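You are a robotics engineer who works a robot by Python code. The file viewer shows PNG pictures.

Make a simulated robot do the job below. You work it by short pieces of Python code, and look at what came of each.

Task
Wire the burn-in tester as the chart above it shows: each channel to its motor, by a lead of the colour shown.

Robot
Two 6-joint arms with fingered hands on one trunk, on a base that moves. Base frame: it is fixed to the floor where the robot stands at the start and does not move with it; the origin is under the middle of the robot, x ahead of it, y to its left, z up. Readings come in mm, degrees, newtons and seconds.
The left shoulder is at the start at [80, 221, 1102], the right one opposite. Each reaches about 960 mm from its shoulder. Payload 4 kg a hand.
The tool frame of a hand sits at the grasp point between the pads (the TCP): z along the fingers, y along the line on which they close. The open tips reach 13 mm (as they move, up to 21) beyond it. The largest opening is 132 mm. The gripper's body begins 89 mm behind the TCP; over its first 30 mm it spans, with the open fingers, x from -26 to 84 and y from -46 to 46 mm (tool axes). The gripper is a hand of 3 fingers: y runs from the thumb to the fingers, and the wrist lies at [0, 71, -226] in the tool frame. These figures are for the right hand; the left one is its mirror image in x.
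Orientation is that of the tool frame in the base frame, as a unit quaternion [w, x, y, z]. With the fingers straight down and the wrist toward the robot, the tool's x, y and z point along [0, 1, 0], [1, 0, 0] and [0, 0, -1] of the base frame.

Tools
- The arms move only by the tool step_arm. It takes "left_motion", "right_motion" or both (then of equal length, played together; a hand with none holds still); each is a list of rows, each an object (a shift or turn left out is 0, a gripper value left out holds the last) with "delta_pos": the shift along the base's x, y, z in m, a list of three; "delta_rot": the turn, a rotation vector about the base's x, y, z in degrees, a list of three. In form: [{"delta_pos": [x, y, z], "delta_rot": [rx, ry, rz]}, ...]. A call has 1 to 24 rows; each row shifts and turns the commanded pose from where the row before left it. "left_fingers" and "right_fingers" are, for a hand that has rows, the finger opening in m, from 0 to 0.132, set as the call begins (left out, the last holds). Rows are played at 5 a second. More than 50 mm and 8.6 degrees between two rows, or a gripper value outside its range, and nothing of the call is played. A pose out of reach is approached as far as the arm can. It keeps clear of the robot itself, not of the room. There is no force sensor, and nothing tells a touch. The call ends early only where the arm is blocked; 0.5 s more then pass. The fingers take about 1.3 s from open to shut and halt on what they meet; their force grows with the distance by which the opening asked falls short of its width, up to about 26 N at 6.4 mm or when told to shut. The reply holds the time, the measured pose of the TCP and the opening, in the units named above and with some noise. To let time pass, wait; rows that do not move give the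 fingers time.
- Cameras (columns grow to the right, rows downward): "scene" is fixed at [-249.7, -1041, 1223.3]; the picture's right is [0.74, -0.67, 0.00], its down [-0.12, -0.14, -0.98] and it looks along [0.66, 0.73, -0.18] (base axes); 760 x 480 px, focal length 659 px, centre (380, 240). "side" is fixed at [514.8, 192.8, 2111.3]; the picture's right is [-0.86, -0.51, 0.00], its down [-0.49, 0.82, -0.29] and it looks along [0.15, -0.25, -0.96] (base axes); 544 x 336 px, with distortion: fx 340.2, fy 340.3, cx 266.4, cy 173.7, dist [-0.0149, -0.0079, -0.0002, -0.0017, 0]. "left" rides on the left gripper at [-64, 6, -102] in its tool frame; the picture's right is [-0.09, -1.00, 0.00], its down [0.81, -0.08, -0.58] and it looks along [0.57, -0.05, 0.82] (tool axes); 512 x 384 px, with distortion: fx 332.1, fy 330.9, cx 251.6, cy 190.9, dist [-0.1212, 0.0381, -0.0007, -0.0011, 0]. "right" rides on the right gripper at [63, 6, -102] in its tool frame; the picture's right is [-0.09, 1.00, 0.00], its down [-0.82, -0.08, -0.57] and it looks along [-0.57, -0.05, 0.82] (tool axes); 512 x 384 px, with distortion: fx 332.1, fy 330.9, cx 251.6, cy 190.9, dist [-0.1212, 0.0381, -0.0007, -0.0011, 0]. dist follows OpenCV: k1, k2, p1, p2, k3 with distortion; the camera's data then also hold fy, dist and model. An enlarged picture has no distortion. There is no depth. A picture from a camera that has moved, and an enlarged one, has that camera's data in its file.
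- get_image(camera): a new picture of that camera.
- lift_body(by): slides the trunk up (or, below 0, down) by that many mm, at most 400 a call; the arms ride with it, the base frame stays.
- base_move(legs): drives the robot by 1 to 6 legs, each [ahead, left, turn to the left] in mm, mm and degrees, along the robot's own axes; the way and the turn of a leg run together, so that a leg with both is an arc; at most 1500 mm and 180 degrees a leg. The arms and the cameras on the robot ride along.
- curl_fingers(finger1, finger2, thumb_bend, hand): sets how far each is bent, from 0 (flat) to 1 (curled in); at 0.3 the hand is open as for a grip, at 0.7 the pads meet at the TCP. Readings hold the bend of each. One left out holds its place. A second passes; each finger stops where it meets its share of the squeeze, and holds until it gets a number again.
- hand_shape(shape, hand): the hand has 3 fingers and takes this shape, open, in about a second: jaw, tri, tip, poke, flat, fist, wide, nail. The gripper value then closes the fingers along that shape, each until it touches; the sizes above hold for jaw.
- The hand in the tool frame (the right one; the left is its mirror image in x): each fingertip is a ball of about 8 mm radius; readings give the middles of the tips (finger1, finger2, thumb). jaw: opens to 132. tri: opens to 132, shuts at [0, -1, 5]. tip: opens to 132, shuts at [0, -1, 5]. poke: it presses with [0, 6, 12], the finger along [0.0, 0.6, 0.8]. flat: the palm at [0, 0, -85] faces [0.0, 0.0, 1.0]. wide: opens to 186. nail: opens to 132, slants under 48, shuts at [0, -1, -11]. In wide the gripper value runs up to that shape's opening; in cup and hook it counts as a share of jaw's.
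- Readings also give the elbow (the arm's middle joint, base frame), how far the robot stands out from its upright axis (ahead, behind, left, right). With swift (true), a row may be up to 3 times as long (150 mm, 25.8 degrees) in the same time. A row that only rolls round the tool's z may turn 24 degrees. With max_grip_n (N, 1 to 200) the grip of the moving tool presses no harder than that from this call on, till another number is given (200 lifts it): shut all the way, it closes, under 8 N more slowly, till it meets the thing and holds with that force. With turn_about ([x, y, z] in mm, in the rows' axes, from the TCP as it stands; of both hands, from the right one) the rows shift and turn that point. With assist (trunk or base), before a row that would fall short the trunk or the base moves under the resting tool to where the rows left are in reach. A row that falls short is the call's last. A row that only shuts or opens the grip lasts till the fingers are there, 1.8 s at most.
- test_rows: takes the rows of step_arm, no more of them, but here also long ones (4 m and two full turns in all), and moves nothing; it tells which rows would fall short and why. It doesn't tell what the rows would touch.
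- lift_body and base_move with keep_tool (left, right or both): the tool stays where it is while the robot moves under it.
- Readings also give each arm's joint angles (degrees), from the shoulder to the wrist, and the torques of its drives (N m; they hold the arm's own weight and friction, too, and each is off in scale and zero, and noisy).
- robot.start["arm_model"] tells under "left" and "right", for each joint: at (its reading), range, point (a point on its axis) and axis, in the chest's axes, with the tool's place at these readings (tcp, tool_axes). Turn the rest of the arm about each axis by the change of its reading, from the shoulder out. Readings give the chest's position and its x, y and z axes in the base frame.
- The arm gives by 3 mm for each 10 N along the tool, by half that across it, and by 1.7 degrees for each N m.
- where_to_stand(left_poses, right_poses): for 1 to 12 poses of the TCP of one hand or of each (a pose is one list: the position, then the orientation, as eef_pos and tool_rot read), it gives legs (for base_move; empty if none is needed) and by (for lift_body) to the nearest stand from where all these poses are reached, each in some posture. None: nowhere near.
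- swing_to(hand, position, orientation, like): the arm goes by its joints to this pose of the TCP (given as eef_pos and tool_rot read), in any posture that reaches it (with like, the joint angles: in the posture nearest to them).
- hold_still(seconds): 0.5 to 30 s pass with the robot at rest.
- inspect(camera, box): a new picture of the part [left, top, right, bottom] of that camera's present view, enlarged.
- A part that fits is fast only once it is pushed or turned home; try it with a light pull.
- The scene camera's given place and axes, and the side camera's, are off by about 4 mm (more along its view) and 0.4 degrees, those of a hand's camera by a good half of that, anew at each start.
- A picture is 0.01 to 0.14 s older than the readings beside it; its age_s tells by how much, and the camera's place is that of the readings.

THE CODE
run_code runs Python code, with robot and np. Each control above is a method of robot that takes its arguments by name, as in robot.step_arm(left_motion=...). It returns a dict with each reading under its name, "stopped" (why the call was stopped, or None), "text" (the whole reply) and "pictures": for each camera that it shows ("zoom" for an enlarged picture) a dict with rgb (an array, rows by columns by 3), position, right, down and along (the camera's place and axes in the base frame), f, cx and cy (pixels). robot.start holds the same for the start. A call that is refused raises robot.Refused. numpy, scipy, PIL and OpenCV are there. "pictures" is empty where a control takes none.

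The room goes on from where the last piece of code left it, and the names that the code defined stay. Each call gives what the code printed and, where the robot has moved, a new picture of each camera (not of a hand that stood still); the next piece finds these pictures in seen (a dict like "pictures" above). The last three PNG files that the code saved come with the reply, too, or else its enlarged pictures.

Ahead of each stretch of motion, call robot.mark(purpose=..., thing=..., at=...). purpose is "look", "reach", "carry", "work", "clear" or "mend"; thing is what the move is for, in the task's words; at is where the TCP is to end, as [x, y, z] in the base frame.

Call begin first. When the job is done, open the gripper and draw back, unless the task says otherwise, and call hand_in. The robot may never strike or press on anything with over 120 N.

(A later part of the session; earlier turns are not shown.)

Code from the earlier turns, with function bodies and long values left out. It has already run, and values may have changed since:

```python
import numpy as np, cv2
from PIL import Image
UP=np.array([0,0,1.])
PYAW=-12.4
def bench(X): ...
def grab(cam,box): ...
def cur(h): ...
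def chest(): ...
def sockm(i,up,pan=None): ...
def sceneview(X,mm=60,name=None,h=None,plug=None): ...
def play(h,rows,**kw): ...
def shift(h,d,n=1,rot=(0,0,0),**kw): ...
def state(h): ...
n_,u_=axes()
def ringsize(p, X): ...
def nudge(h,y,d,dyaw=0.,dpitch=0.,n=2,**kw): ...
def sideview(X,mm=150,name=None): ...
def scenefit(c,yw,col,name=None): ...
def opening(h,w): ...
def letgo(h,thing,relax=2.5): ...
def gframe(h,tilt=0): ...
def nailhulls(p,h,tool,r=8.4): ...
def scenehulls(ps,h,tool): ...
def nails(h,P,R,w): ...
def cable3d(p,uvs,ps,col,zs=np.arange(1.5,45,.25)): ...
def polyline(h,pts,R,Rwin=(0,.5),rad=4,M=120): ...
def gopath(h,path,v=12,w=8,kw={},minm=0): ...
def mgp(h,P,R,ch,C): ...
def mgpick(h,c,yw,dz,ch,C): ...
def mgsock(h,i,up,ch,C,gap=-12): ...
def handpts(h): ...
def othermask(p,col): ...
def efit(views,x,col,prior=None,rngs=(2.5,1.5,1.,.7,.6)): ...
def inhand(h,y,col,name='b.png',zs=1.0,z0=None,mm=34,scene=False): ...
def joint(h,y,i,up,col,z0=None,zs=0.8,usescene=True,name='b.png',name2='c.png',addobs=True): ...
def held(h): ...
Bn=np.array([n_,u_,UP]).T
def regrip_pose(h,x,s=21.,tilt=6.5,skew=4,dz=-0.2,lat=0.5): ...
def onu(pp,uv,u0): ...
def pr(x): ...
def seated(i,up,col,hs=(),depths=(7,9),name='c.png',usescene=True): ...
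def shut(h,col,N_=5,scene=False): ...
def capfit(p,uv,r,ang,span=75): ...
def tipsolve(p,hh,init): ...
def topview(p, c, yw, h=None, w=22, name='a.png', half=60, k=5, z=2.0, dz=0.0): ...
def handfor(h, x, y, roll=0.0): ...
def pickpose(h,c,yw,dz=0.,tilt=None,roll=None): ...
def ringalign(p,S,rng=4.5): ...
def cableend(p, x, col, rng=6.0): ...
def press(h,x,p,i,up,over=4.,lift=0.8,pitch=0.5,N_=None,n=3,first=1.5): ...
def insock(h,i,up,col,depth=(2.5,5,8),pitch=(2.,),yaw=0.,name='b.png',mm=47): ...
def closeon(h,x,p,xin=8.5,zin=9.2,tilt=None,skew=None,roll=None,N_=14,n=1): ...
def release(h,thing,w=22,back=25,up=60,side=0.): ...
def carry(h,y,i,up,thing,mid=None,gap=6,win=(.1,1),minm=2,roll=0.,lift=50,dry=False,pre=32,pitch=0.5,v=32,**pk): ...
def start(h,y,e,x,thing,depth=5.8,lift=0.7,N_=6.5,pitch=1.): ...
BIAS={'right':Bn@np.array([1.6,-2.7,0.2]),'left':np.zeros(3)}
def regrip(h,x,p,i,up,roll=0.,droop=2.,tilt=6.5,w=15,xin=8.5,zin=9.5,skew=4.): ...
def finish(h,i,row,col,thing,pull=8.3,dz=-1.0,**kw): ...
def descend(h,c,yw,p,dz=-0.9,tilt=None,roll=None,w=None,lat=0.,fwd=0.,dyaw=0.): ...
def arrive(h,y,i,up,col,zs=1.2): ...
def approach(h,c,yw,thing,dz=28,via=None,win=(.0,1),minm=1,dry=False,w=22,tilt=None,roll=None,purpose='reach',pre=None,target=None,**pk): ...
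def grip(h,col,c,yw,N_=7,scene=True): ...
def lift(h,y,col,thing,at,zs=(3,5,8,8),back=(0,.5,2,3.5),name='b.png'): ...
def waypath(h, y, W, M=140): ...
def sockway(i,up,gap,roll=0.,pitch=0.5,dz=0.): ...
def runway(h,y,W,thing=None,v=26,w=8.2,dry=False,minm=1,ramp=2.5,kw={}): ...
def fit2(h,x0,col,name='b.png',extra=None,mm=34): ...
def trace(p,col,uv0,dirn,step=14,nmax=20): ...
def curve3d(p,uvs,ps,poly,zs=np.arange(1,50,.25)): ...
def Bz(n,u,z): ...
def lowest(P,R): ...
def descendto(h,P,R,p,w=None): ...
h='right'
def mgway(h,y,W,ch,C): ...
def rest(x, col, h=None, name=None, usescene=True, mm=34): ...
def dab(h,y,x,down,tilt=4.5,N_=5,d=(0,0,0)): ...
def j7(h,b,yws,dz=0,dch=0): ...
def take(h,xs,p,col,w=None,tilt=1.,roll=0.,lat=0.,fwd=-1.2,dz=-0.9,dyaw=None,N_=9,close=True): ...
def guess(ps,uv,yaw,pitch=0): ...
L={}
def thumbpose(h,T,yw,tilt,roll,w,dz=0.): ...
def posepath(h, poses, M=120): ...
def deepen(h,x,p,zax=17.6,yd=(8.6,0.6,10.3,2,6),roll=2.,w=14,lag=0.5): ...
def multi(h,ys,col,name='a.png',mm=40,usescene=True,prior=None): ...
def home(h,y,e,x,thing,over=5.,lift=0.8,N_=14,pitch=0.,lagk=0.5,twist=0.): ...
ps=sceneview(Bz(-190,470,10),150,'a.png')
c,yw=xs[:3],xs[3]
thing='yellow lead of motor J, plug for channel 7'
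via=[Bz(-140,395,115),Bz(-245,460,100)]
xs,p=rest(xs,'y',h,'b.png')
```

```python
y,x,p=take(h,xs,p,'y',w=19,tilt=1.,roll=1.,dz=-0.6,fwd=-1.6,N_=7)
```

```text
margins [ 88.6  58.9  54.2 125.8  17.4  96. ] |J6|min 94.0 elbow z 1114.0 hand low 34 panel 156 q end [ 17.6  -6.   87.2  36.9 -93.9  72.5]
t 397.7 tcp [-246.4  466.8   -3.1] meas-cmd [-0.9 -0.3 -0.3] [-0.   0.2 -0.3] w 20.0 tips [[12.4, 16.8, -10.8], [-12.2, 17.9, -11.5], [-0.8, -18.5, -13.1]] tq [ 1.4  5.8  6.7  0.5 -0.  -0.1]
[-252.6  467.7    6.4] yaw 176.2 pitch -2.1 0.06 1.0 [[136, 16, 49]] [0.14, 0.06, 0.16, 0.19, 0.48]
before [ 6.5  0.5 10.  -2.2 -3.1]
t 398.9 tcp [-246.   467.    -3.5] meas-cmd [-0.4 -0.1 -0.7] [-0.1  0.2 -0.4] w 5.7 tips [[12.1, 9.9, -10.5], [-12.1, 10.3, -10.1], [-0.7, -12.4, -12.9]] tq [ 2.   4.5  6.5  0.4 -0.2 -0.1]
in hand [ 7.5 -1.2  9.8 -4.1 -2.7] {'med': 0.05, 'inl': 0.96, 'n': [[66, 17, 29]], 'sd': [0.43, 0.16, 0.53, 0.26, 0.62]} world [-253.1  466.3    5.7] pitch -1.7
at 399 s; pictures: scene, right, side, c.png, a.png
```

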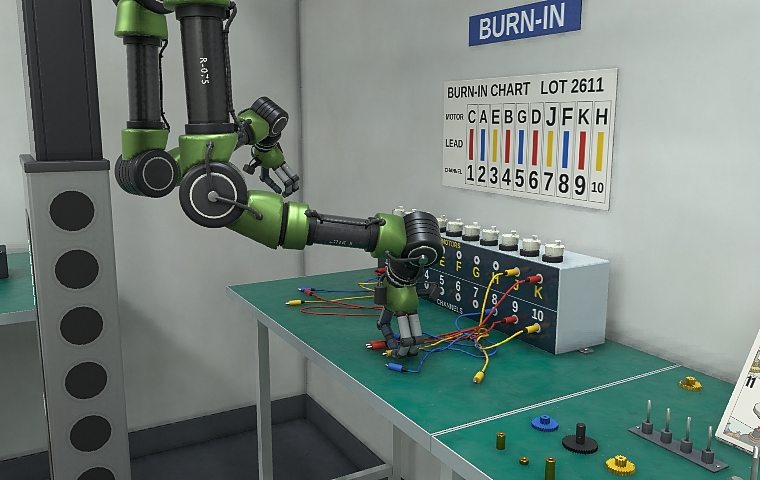

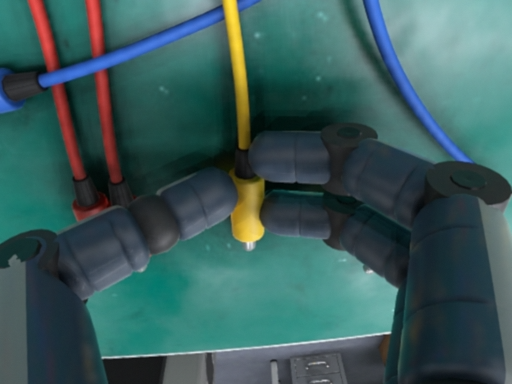

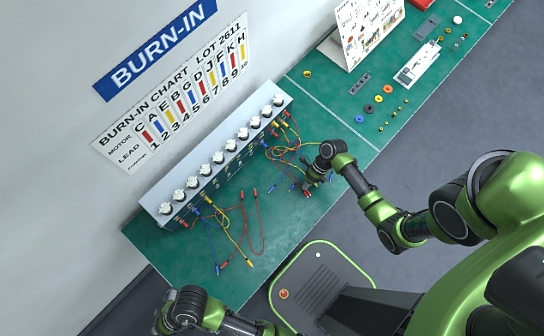

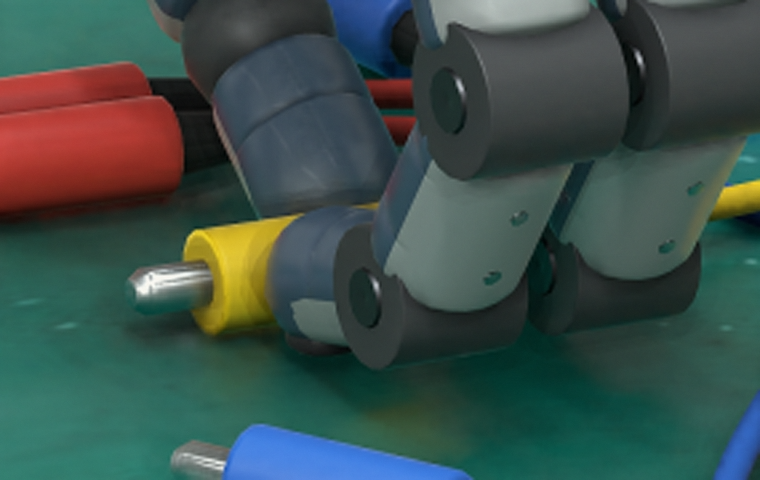

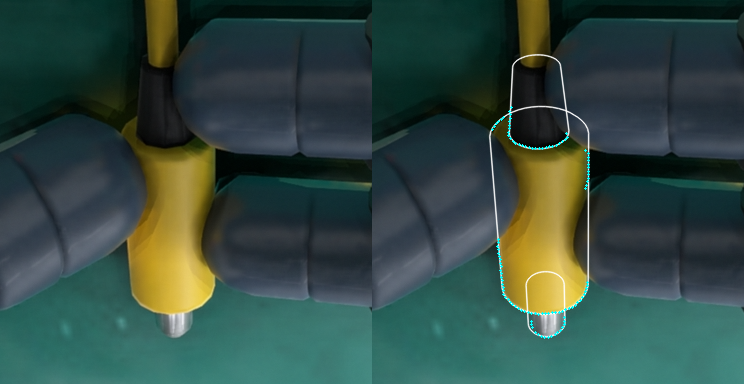

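```python
y0=np.array([8.2,-1.1,8.6,-4.1,-2.])
y1,x,p=lift(h,y0,'y',thing,sockm(7,0)-22*n_-10*UP,zs=(3,5,6),back=(0,.5,1),name='a.png')
shift(h,4*UP,1,max_grip_n=15,**opening(h,0));state(h)
y2,x,p=inhand(h,y1,'y',name='b.png',z0=8.6);sceneview(x[:3],30,'c.png');
```

```text
t 400.1 tcp [-245.1  468.4    9. ] meas-cmd [-1.1  1.2 -2.2] [-0.1  0.2 -0.4] w 5.8 tips [[12.1, 9.9, -10.5], [-12.1, 10.3, -10.1], [-0.7, -12.4, -12.9]] tq [ 0.9  6.7  8.1  0.7 -0.4 -0. ]
in hand [ 8.7 -1.4  8.  -3.5 -1.7] {'med': 0.05, 'inl': 1.0, 'n': [[61, 19, 32]], 'sd': [0.48, 0.17, 0.59, 0.23, 0.62]} world [-253.8  466.    17.7] pitch -0.7
t 400.8 tcp [-244.5  467.5   14.1] meas-cmd [-0.5  0.3 -1.1] [-0.1  0.2 -0.4] w 5.2 tips [[11.9, 8.3, -11.3], [-12.4, 10.7, -10.9], [0.2, -11.2, -13.4]] tq [ 1.   5.2  8.1  0.6 -0.3 -0. ]
in hand [ 9.  -1.4  7.8 -3.7 -0.4] {'med': 0.06, 'inl': 0.97, 'n': [[63, 21, 32]], 'sd': [0.45, 0.17, 0.56, 0.24, 0.66]} world [-253.3  466.6   21.7] pitch 0.6
at 401 s; pictures: scene, right, side, a.png, b.png, c.png
```

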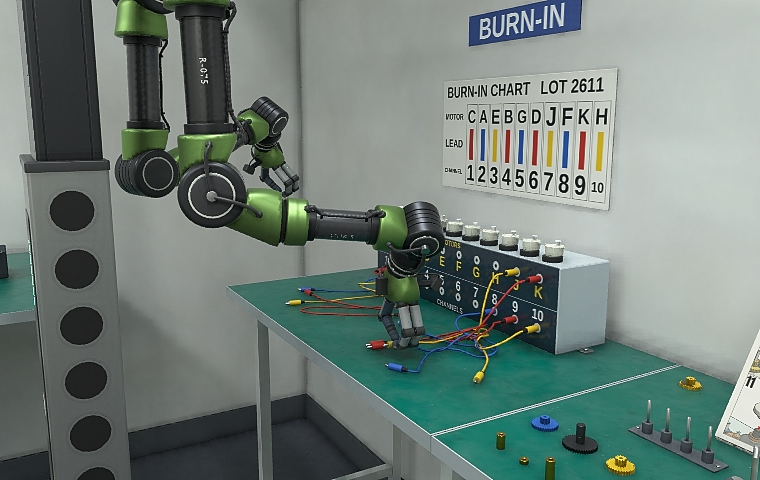

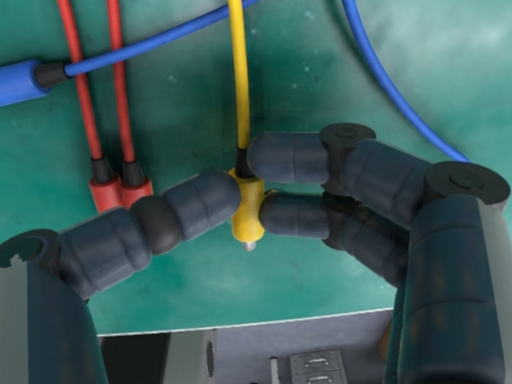

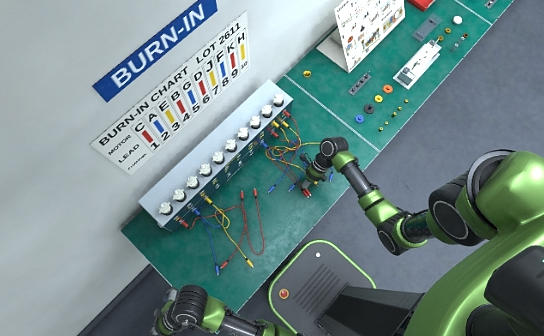

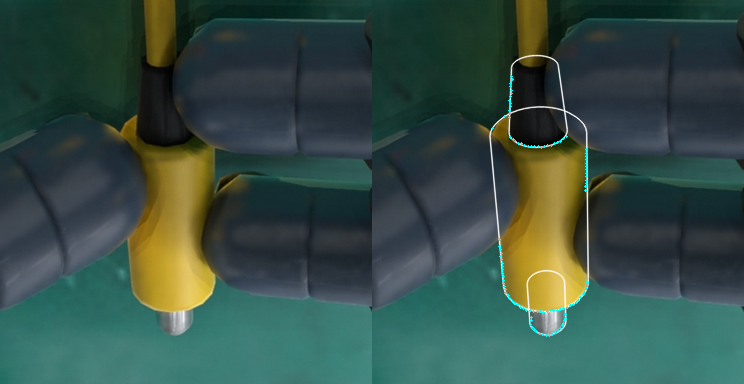

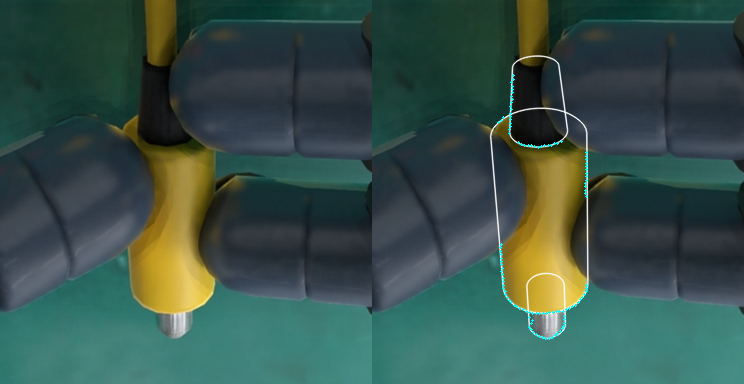

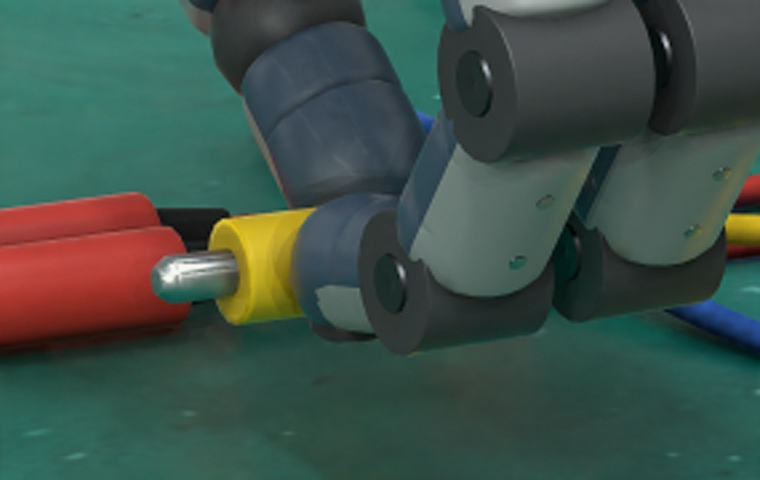

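```python
y=np.array([8.8,-1.3,8.,-3.7,-0.6])
s=sockway(7,0,6,pitch=1.5);s[1]+=1.5;s2=sockway(7,0,30,dz=3,pitch=1.5);s2[1]+=1.5
W=[[-243,463,48,-172,5,0],[-205,440,62,-120,6,6],[-150,405,62,-62,4,4],[-92,381,50,-12,2,0],s2,s]
runway(h,y,W,dry=True)
runway(h,y,W,thing=thing,v=26,ramp=2.5)
y,e,p,x=arrive(h,y,7,0,'y');sceneview(Bz(-150,440,30),170,'c.png');
```

```text
margins [ 91.4  65.5  47.6 124.   -9.4  98.1] |J6|min 85.0 elbow z 1114.0 hand low 52 panel 12 q end [-14.   26.7  49.6 -40.  -84.6 -72.1]
27 rows; J6 [-96.0, -110.0, -119.0, -124.0, -124.0, -122.0, -117.0, -107.0, -97.0, -89.0, -85.0] J4 [91.0, 88.0, 86.0, 84.0, 82.0, 79.0, 75.0, 71.0, 67.0, 60.0, 50.0] J7 [74.0, 70.0, 54.0, 30.0, 7.0, -15.0, -36.0, -55.0, -68.0, -74.0, -72.0]
margins [ 91.4  65.5  47.6 124.   -9.4  98.1] |J6|min 85.0 elbow z 1114.0 hand low 52 panel 12 q end [-14.   26.7  49.6 -40.  -84.6 -72.1]
Traceback (most recent call last):
  File "code266", line 5, in <module>
    runway(h,y,W,thing=thing,v=26,ramp=2.5)
    ~~~~~~^^^^^^^^^^^^^^^^^^^^^^^^^^^^^^^^^
  File "code177", line 19, in runway
    assert Q is not None;m=_M[h];assert np.minimum(Q-m['lo'],m['hi']-Q)[len(Q)//10:].min()>minm
                                        ^^^^^^^^^^^^^^^^^^^^^^^^^^^^^^^^^^^^^^^^^^^^^^^^^^^^^^^
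AssertionError
at 401 s; pictures: none, as the robot has not moved
```

```python
W=[[-243,463,48,-174,2,8],[-205,440,64,-122,0,22],[-150,405,64,-62,2,18],[-92,381,50,-12,2,3],s2,s]
runway(h,y,W,dry=True)
runway(h,y,W,thing=thing,v=26,ramp=2.5,minm=2)
y,e,p,x=arrive(h,y,7,0,'y');sceneview(Bz(-150,440,30),170,'c.png');
```

```text
margins [ 92.1  61.   47.6 124.    3.7  98.1] |J6|min 85.0 elbow z 1114.0 hand low 52 panel 12 q end [-14.   26.7  49.6 -40.  -84.6 -72.1]
28 rows; J6 [-96.0, -104.0, -108.0, -109.0, -111.0, -111.0, -109.0, -104.0, -96.0, -89.0, -85.0] J4 [91.0, 94.0, 96.0, 98.0, 95.0, 91.0, 85.0, 77.0, 69.0, 61.0, 50.0] J7 [74.0, 73.0, 56.0, 30.0, 6.0, -16.0, -38.0, -57.0, -68.0, -74.0, -72.0]
margins [ 92.1  61.   47.6 124.    3.7  98.1] |J6|min 85.0 elbow z 1114.0 hand low 52 panel 12 q end [-14.   26.7  49.6 -40.  -84.6 -72.1]
t 407.8 tcp [-36.6 380.7  27.3] meas-cmd [-1.4  3.3 -3.3] [ 0.3  0.1 -0.4] w 3.1 tips [[11.9, 8.3, -11.3], [-11.6, 9.3, -9.9], [-0.4, -8.5, -14.2]] tq [ 1.1 16.7  7.5 -0.4 -0.2  0. ]
held True
hole r 3.1 40 pose off [-0.2  1.1 -0.2] ring [9.11, 0.17, -0.22] 111 depth by ring 1.3
hand  in hand [ 9.3 -1.7  5.9 -4.4  1.5] tip-socket [-6.4  3.4 -3. ] yaw -0.8 pitch 3.4 0.06 0.99 [[53, 13, 27]]
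joint in hand [ 9.1 -1.6  5.9 -4.4  1.9] tip-socket [-6.6  3.4 -2.8] yaw -0.8 pitch 3.8 0.06 0.94 [[52, 14, 28], [71, 5, 15]]
bias [-1.   1.2 -2.2]
at 408 s; pictures: scene, right, side, b.png, c.png
```

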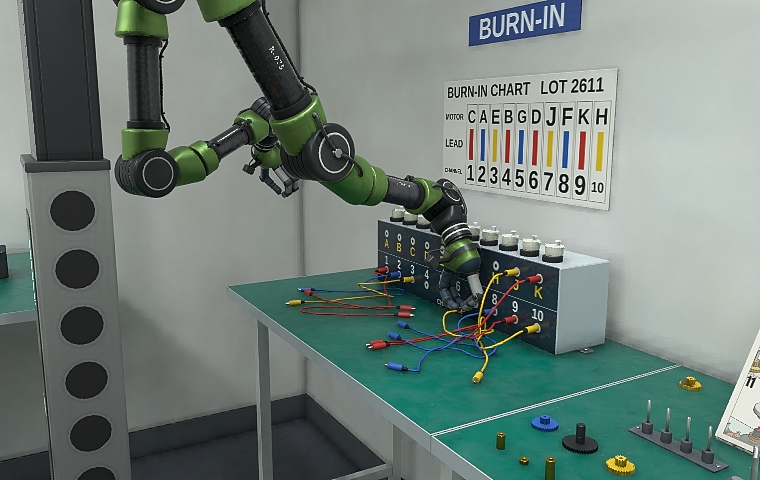

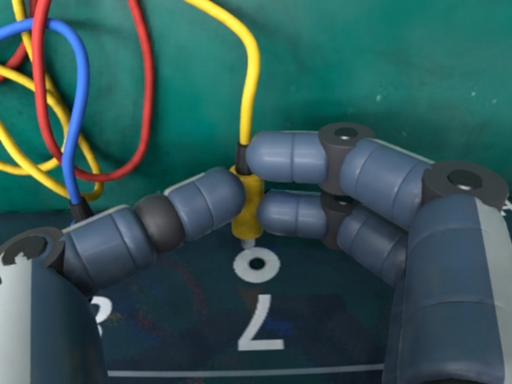

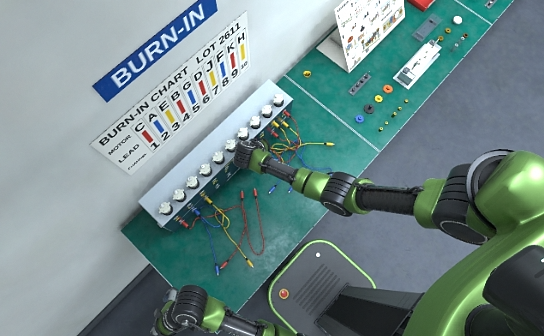

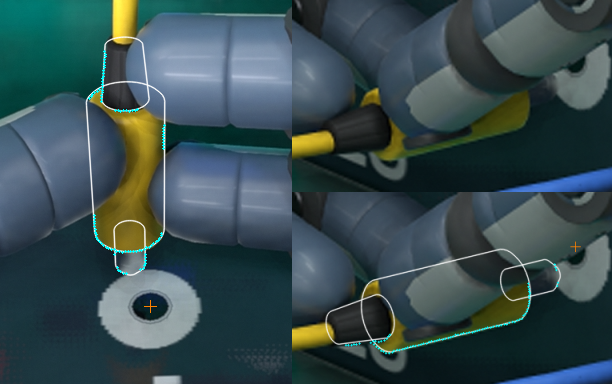

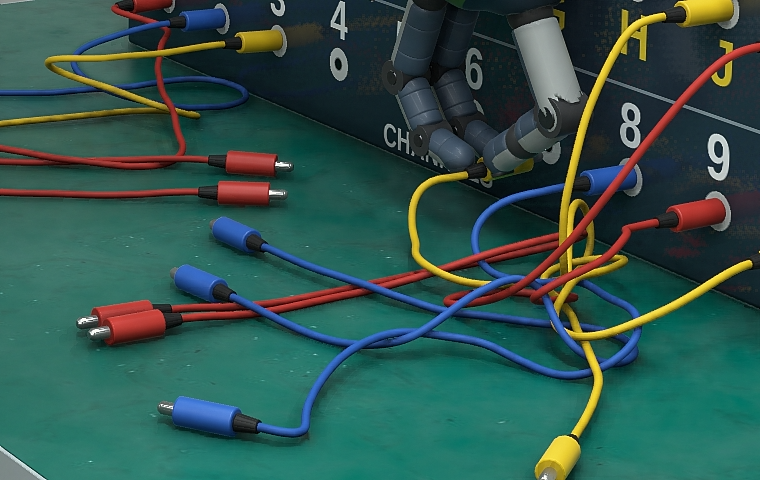

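```python
robot.mark(purpose='work',thing='yellow plug into channel 7',at=(cur(h)[0]+15*n_).round().tolist())
nudge(h,y,[3.5,-3.2,2.9],dyaw=0.6,dpitch=-1.2,n=1);state(h)
y,e,p,x=arrive(h,y,7,0,'y')
```

```text
t 408.4 tcp [-31.5 377.2  33.3] meas-cmd [ 0.3  2.6 -0.8] [-0.  -0.4 -0.2] w 2.8 tips [[11.9, 8.3, -11.3], [-11.6, 9.3, -9.9], [-0.4, -8.5, -14.2]] tq [ 1.1 16.9  7.5 -0.3 -0.4 -0. ]
hole r 3.16 28 pose off [-0.1  1.6 -0. ] ring [9.07, 0.16, -0.12] 92 depth by ring 2.0
hand  in hand [ 9.8 -1.8  5.2 -4.5  2. ] tip-socket [-1.6  0.4 -0.6] yaw -0.4 pitch 3.1 0.04 1.0 [[54, 13, 28]]
joint in hand [ 8.9 -1.7  6.1 -4.5  1.8] tip-socket [-2.6  0.3  0.2] yaw -0.3 pitch 2.9 0.06 0.93 [[53, 13, 29], [70, 16, 15]]
bias [-0.2  1.2 -2.4]
at 408 s; pictures: scene, right, side, b.png
```

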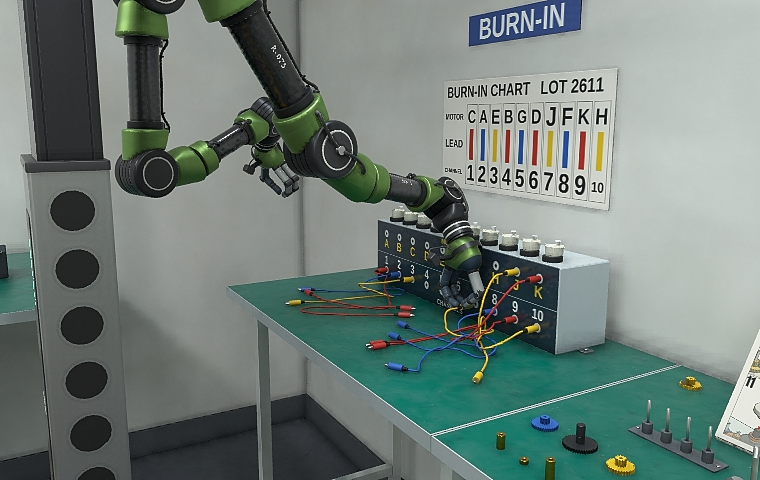

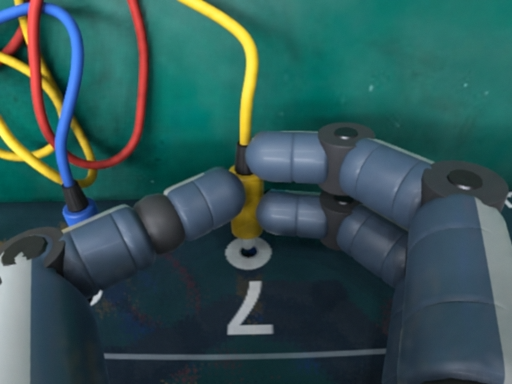

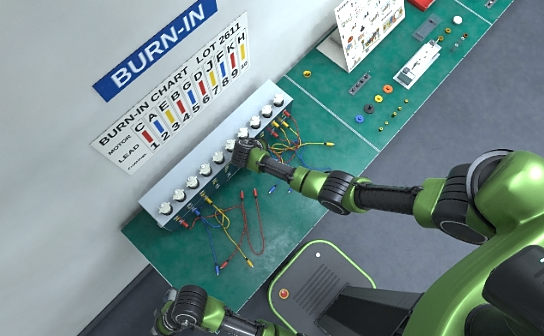

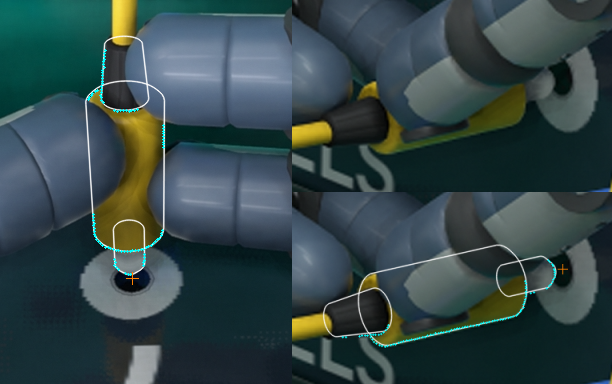

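```python
rest_=11.3*n_+1.2*UP-0.2*u_
play(h,[{'delta_pos':list(rest_*f/1000)} for f in (.25,.25,.27,.23)]);state(h)
x,e,p=insock(h,7,0,'y',depth=(3,6),pitch=(3,))
```

```text
t 409.5 tcp [-25.4 376.6  31.9] meas-cmd [-4.9  2.3 -3.4] [-0.1 -0.  -0.3] w 2.9 tips [[11.9, 8.3, -11.3], [-11.6, 9.3, -9.9], [-0.4, -8.5, -14.2]] tq [ 1.6 22.   9.7 -0.8  1.3  0.7]
boot end [-40.5  -0.3  -2.9] [0.3, 0.3] -> gap 5.3 yaw -0.5 pitch 4.1
face-socket [-5.1 -0.2 -0.3] yaw -0.3 pitch 4.3 in hand [ 8.1 -1.8  5.5 -4.5  3.4] axis over tips [-7.  -4.2 -9.1] 0.11 0.72 [[36, 0, 32]] ring 16 off [0.5 1.3 0.5]
at 409 s; pictures: scene, right, side, b.png
```

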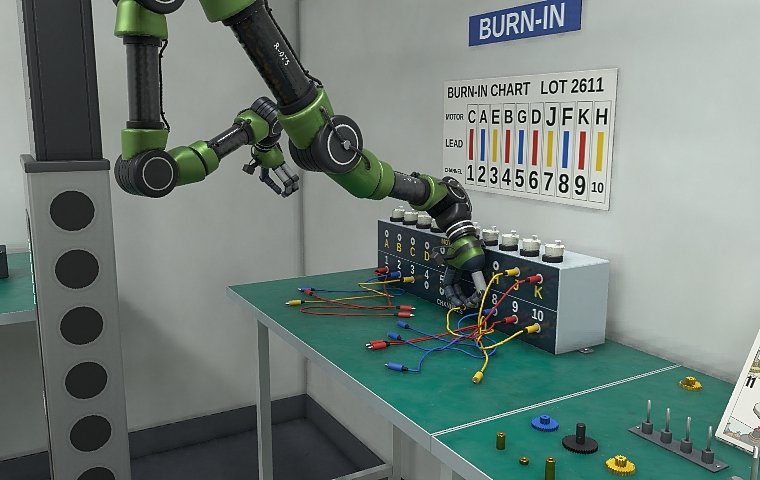

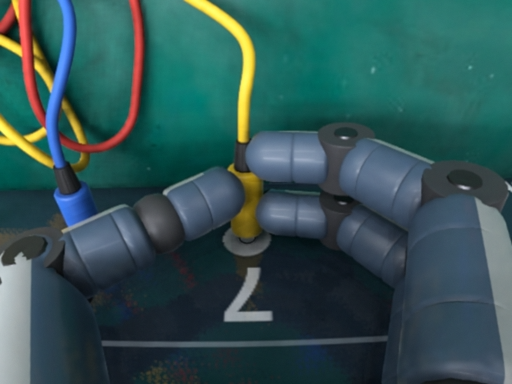

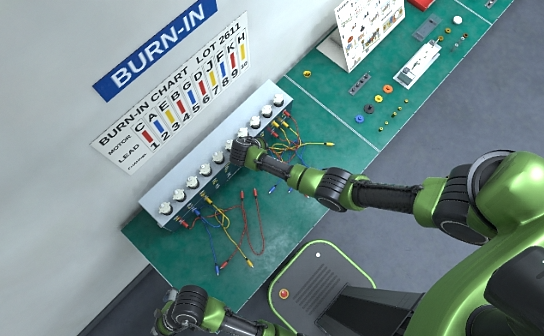

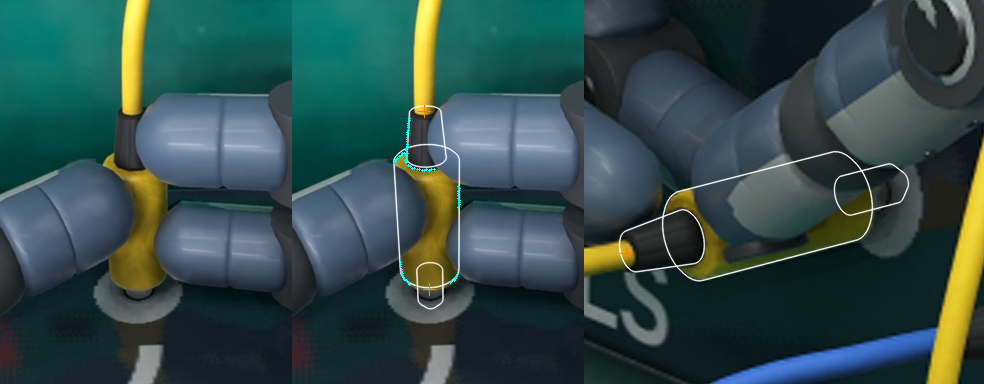

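```python
shift(h,-3.8*n_-0.5*UP,1);BIAS[h]=Bn@np.array([-0.3,1.0,-0.8])
x2=regrip(h,x,p,7,0,droop=0.,tilt=7,w=15,xin=8.8,zin=10)
x,e,p=insock(h,7,0,'y',depth=(4,),pitch=(4,))
```

```text
margins [ 91.9  88.1  44.6 121.1  30.8  99.7] |J6|min 80.0 elbow z 1157.0 hand low 64 panel -2 q end [-15.1  22.1  55.5 -42.9 -79.9 -65.8]
t 411.4 tcp [-23.7 376.6  25.1] meas-cmd [-0.9  0.8 -1.4] [ 0.2 -0.1 -0.3] w 15.5 tips [[11.9, 14.9, -9.9], [-12.0, 15.9, -10.5], [0.6, -16.6, -11.7]] tq [ 1.4 15.   8.1 -0.5 -0.1  0. ]
boot end [-40.8  -1.   -2.9] [0.3, 0.3] -> gap 5.7 yaw -1.4 pitch 4.1
face-socket [-5.2 -0.3 -0.2] yaw -1.2 pitch 4.1 in hand [ 9.8 -1.4 11.1 -4.7 -7.2] axis over tips [3.9 0.3 0.7] 0.09 0.98 [[115, 0, 54]] ring 18 off [0.3 1.4 0.5]
at 412 s; pictures: scene, right, side, b.png
```

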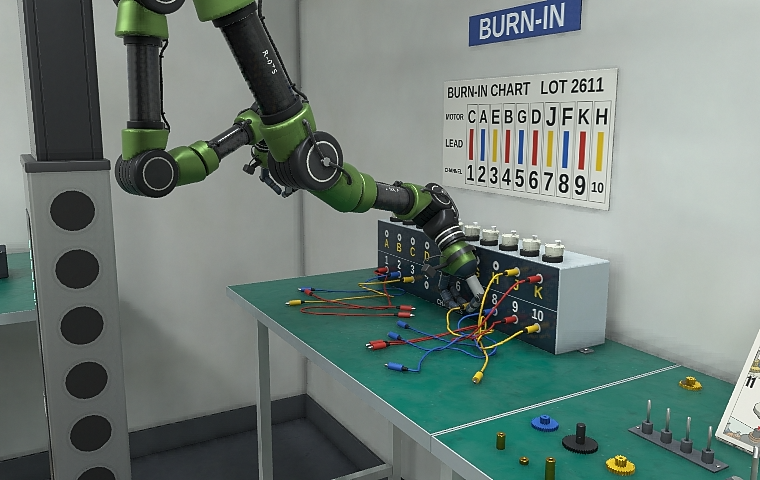

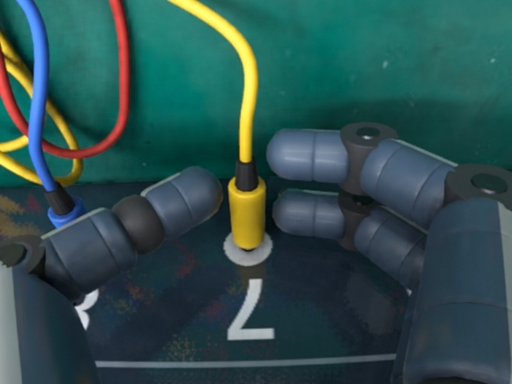

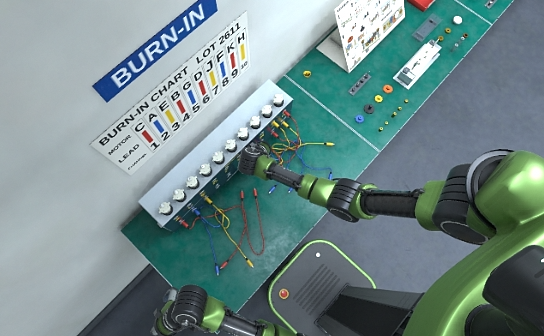

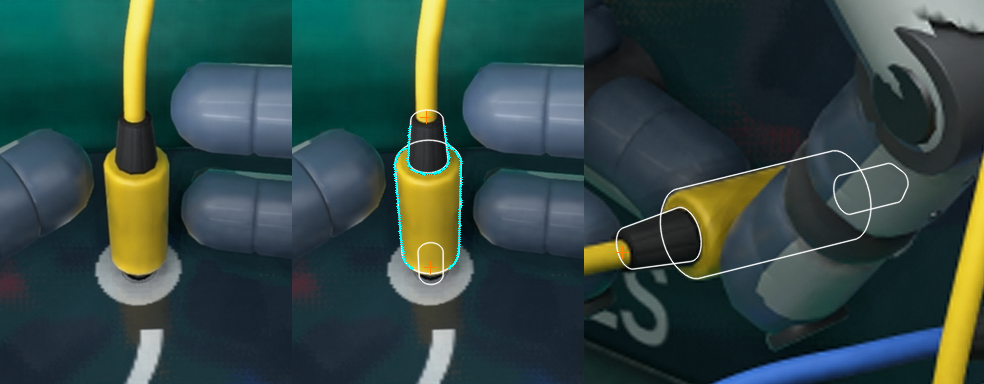

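```python
closeon(h,x,p,xin=9.,zin=10.2,N_=14)
x,e,p=insock(h,7,0,'y',depth=(4,),pitch=(4,),name=None)
press(h,x,p,7,0,over=6.5,lift=1.4,pitch=0.,first=0.8)
x,e,p=insock(h,7,0,'y',depth=(8,9),pitch=(0,))
```

```text
shift [0.7 0.9 1. ] [-0. -0.  0.]
t 412.3 tcp [-23.9 377.4  25.7] meas-cmd [-1.8  0.8 -1.8] [ 0.2 -0.1 -0.3] w 6.8 tips [[12.7, 9.4, -11.8], [-12.5, 12.4, -10.9], [0.5, -12.6, -11.8]] tq [ 1.8 16.4  8.1 -0.6  0.1  0.1]
boot end [-40.8  -0.3  -0.6] [0.3, 0.3] -> gap 5.5 yaw -0.4 pitch 0.8
face-socket [-5.2 -0.2  0. ] yaw -0.4 pitch 1.0 in hand [  9.2  -0.7  11.9  -3.9 -10.2] axis over tips [4.1 0.4 1.9] 0.1 0.85 [[64, 0, 39]] ring 17 off [0.4 2.4 0.7]
t 413.7 tcp [-17.1 378.8  26.1] meas-cmd [-6.4  1.8 -3.2] [ 0.   0.1 -0.3] w 6.7 tips [[12.7, 9.4, -11.8], [-12.5, 12.4, -10.9], [0.5, -10.7, -14.6]] tq [ 2.6 24.3 11.9 -1.6  2.2  1.1]
boot end [-35.7   0.2   0.7] [0.3, 0.3] -> gap 0.4 yaw 0.4 pitch -1.1
face-socket [ 0.  -0.2  0.2] yaw 0.1 pitch -0.7 in hand [  8.1   0.2  12.4  -3.9 -10.9] axis over tips [ 4.6  0.7 -0.5] 0.09 0.96 [[50, 0, 34]] ring 15 off [0.4 2.5 0.6]
at 414 s; pictures: scene, right, side, b.png
```

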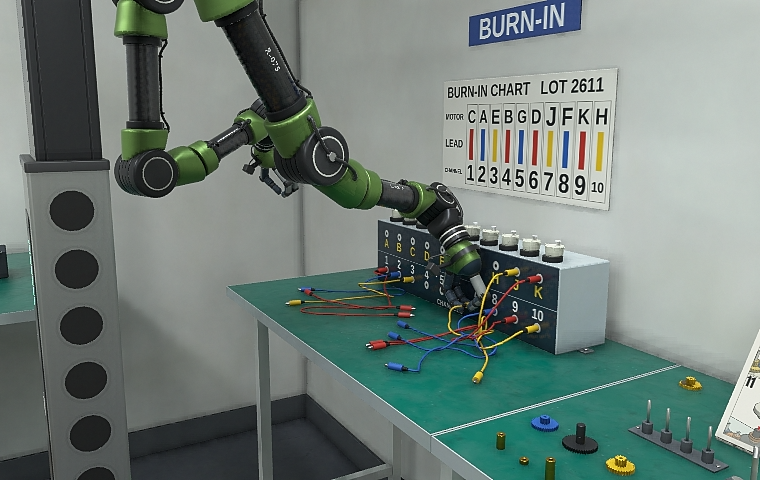

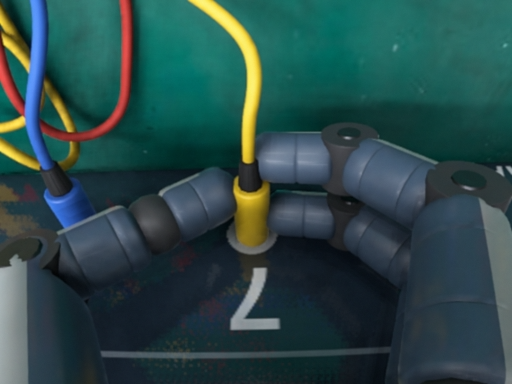

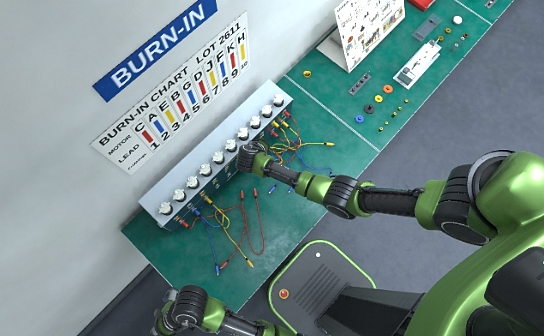

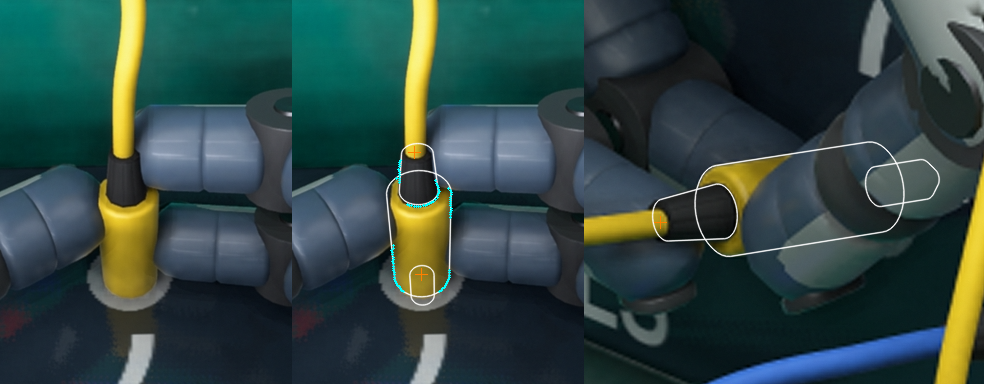

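```python
x,e,p=finish(h,7,0,'y','yellow plug in channel 7',pull=7.6,dz=-1.4,back=40,up=52,side=0,w=20)
seated(7,0,'y',[h],name=None);seated(8,0,'b',[h],name=None);ps=sceneview(Bz(-190,470,10),160,'a.png');pd=sideview(Bz(-170,480,5),190,'b.png')
```

```text
t 414.6 tcp [-17.4 378.7  26.3] meas-cmd [ 0.9  1.7 -1.6] [-0.  -0.1 -0.3] w 6.7 tips [[12.7, 9.4, -11.8], [-12.5, 12.4, -10.9], [0.5, -10.7, -14.6]] tq [ 0.8 17.3  9.3 -0.8  0.1  0.2]
boot end [-35.8   0.2   1. ] [0.3, 0.3] -> gap 0.5 yaw 0.3 pitch -1.6
face-socket [-0.2 -0.1  0.2] yaw -0.0 pitch -1.1 in hand [  8.5   0.1  12.3  -4.1 -11.5] axis over tips [ 4.8  0.6 -0.4] 0.1 0.83 [[52, 0, 34]] ring 15 off [0.1 1.8 0.2]
t 416.2 tcp [-56.9 378.9  79.3] meas-cmd [ 0.4  2.  -0.6] [-0.  -0.3 -0.2] w 20.9 tips [[11.8, 18.2, -10.7], [-11.6, 18.6, -10.5], [-0.2, -19.3, -12.5]] tq [ 1.4 13.2  8.  -0.4 -0.2 -0.1]
7 0 y face-socket [ 0.4 -0.2  0.4] yaw -0.1 pitch -1.6 0.07 0.97 [[114, 0, 51], [122, 0, 45]]
8 0 b face-socket [ 0.9 -0.6  0.3] yaw -1.1 pitch -0.5 0.05 0.96 [[63, 0, 53], [89, 0, 40]]
at 416 s; pictures: scene, right, side, a.png, b.png
```

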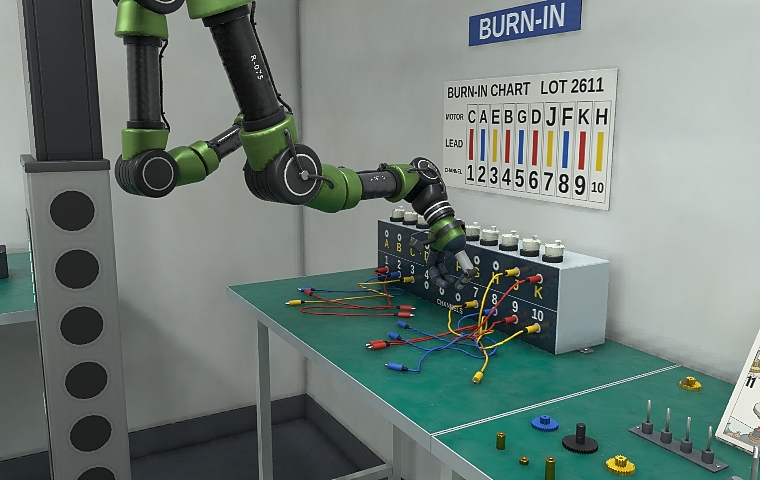

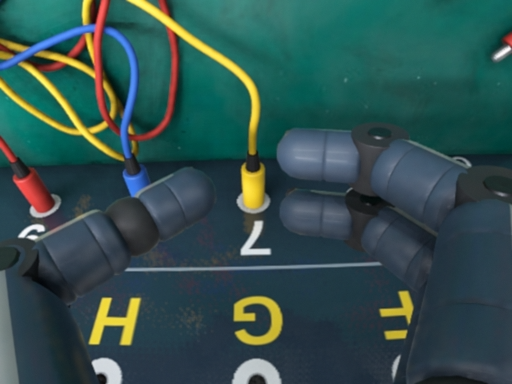

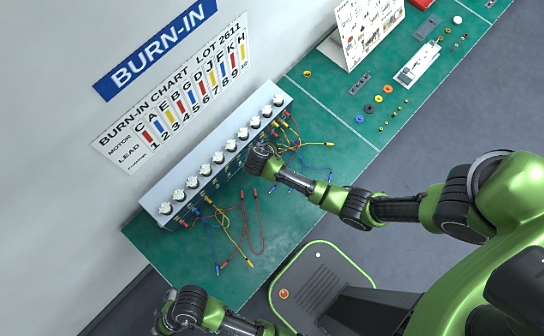

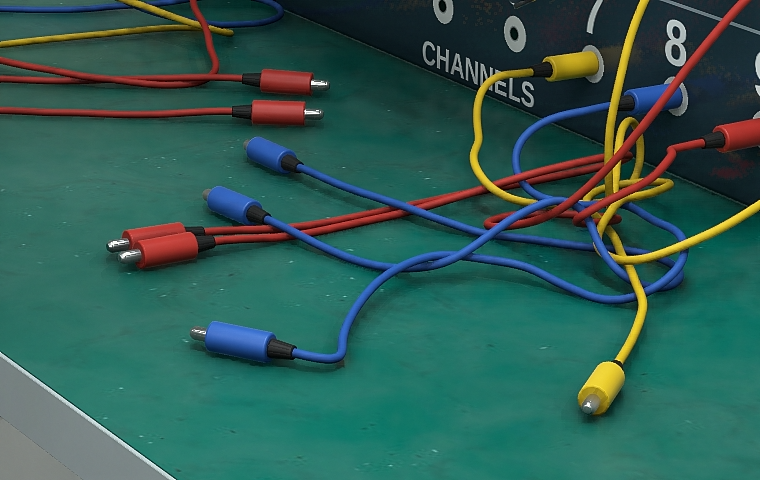

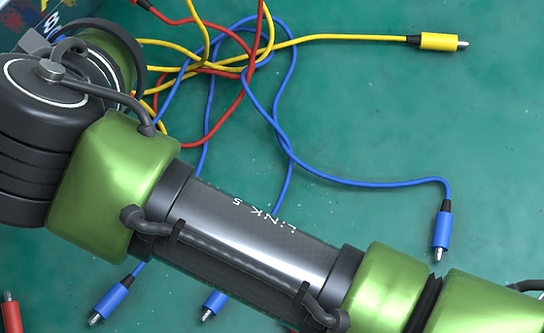

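```python
for k,uv,yw_,col in [('r6',(165,249),180,'r'),('r5',(153,236),175,'r'),('b3',(268,154),92,'b'),('b4',(233,204),90,'b'),('y5',(602,386),-142,'y'),('b5',(236,340),105,'b')]:
    print(k,end=' ');L[k],_=rest(guess(ps,uv,yw_),col,None,None)
b=bench(L['y5'][:3]);print(j7(h,b[:2],(-142,-150,-155,-160)),j7(h,b[:2],(-142,-150,-155,-160),dz=28))
ch,C=chest();print(ch)
ys=np.array([8.5,-1.2,8.,-4,-1.])
print(mgway(h,ys,[[b[0],b[1],6,-159,0,0],[-240,640,22,-162,0,6],[-295,625,35,-165,0,10],[-300,560,60,-150,0,22],[-255,485,95,-105,0,34],[-175,445,122,-50,2,22],[-100,439,135,-10,1,4],sockway(8,1,6)],ch,C))
```

```text
r6 [-262.8  426.1    6.2] yaw 179.2 pitch 0.7 0.13 0.73 [[87, 40, 10]] [0.34, 0.35, 0.16, 0.95, 0.46]
r5 [-259.8  410.9    6.1] yaw 176.1 pitch 0.5 0.04 0.97 [[72, 55, 12]] [0.32, 0.32, 0.14, 0.82, 0.35]
b3 [-154.1  335.8    6.3] yaw 91.4 pitch -1.5 0.08 1.0 [[125, 12, 41]] [0.3, 0.31, 0.13, 0.33, 0.25]
b4 [-206.6  389.4    6.2] yaw 95.9 pitch -0.8 0.06 1.0 [[117, 14, 44]] [0.28, 0.3, 0.13, 0.35, 0.26]
y5 [-195.6  636.5    6.1] yaw -141.7 pitch 0.3 0.07 1.0 [[115, 51, 0]] [0.3, 0.23, 0.13, 0.21, 0.26]
b5 [-288.4  529.8    6. ] yaw 121.1 pitch -0.1 0.06 1.0 [[146, 32, 49]] [0.25, 0.27, 0.14, 0.59, 0.3]
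[(-142, (22, -112, 2)), (-150, (29, -110, 4)), (-155, (33, -109, 5)), (-160, (37, -108, 6))] [(-142, (23, -118, -3)), (-150, (31, -116, -1)), (-155, (35, -115, 0)), (-160, (40, -113, 1))]
[ 219.5  114.1 1490.4]
[(5, -109, 33), (2, -112, 35), (1, -113, 37), (7, -107, 37), (13, -101, 7), (2, -112, -47), (10, -104, -84), (19, -95, -90)]
at 416 s; pictures: 1200_zoom.png, 1201_zoom.png, 1202_zoom.png
```

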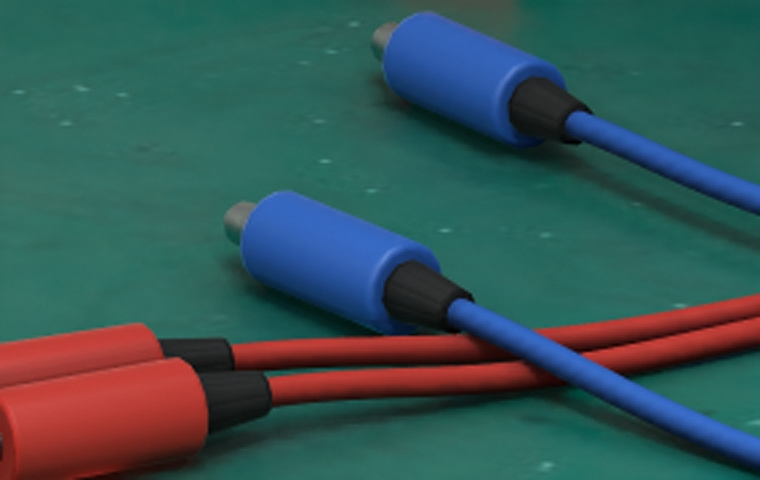

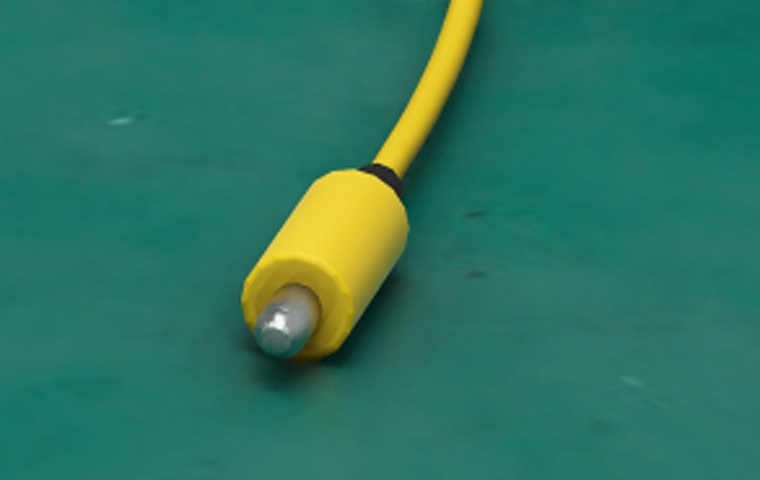

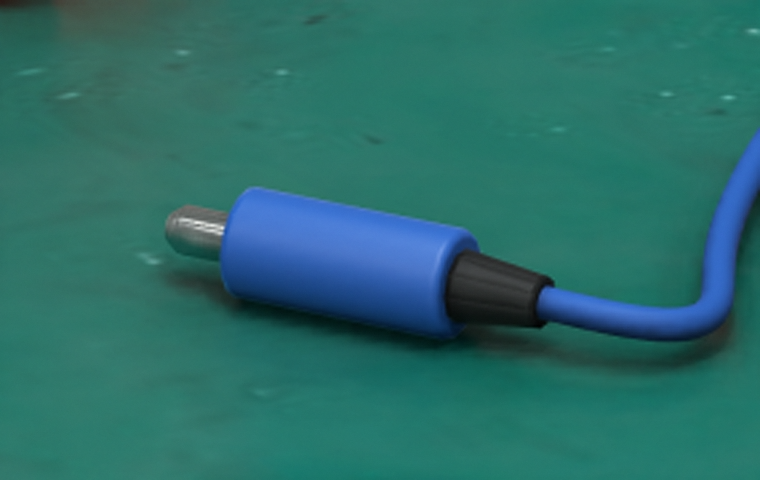

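```python
xs=L['y5'].copy();xs[:3]+=1.5*n_-2*u_;thing='yellow lead of channel 10, plug for motor H'
tg=pickpose(h,xs[:3],PYAW-150,26,-1,10)
via=[Bz(-210,385,125),Bz(-290,540,115),Bz(-205,632,75)]
approach(h,None,None,thing,via=via,dry=True,win=(0.02,.95),target=tg)
approach(h,None,None,thing,via=via,win=(0.02,.95),target=tg,w=22,minm=2)
xs,p=rest(xs,'y',h,'b.png');topview(p['full'],xs[:3],xs[3],h,20,'a.png',k=4,z=5,half=70);
```

```text
margins [ 76.4  49.2  33.4 125.2   4.4 103. ] |J6|min 90.0 elbow z 1114.0 hand low 53 panel 40 q end [  30.5   10.6   74.4   15.9 -110.6   31.2]
[[-57.0, 379.0, 82.0], [-124.0, 394.0, 97.0], [-175.0, 428.0, 104.0], [-208.0, 472.0, 104.0], [-224.0, 520.0, 97.0], [-225.0, 565.0, 85.0], [-215.0, 601.0, 69.0], [-200.0, 624.0, 50.0], [-188.0, 631.0, 29.0]] 22
margins [ 76.4  49.2  33.4 125.2   4.4 103. ] |J6|min 90.0 elbow z 1114.0 hand low 53 panel 40 q end [  30.5   10.6   74.4   15.9 -110.6   31.2]
t 421.2 tcp [-188.   631.8   25. ] meas-cmd [-0.4  0.6 -1.3] [ 0.  -0.5 -0.1] w 22.1 tips [[12.4, 18.7, -11.0], [-12.4, 18.3, -10.8], [0.7, -19.7, -12.5]] tq [ 1.5 11.8  7.7  0.4 -0.5 -0.1]
[-192.7  634.     6.2] yaw -141.5 pitch -1.1 0.07 1.0 [[143, 26, 55]] [0.11, 0.06, 0.19, 0.16, 0.62]
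[-195.6  636.4    6.1] yaw -141.7 pitch 0.4 0.07 1.0 [[115, 49, 0]] [0.29, 0.23, 0.13, 0.2, 0.26]
at 421 s; pictures: scene, right, side, b.png, a.png
```

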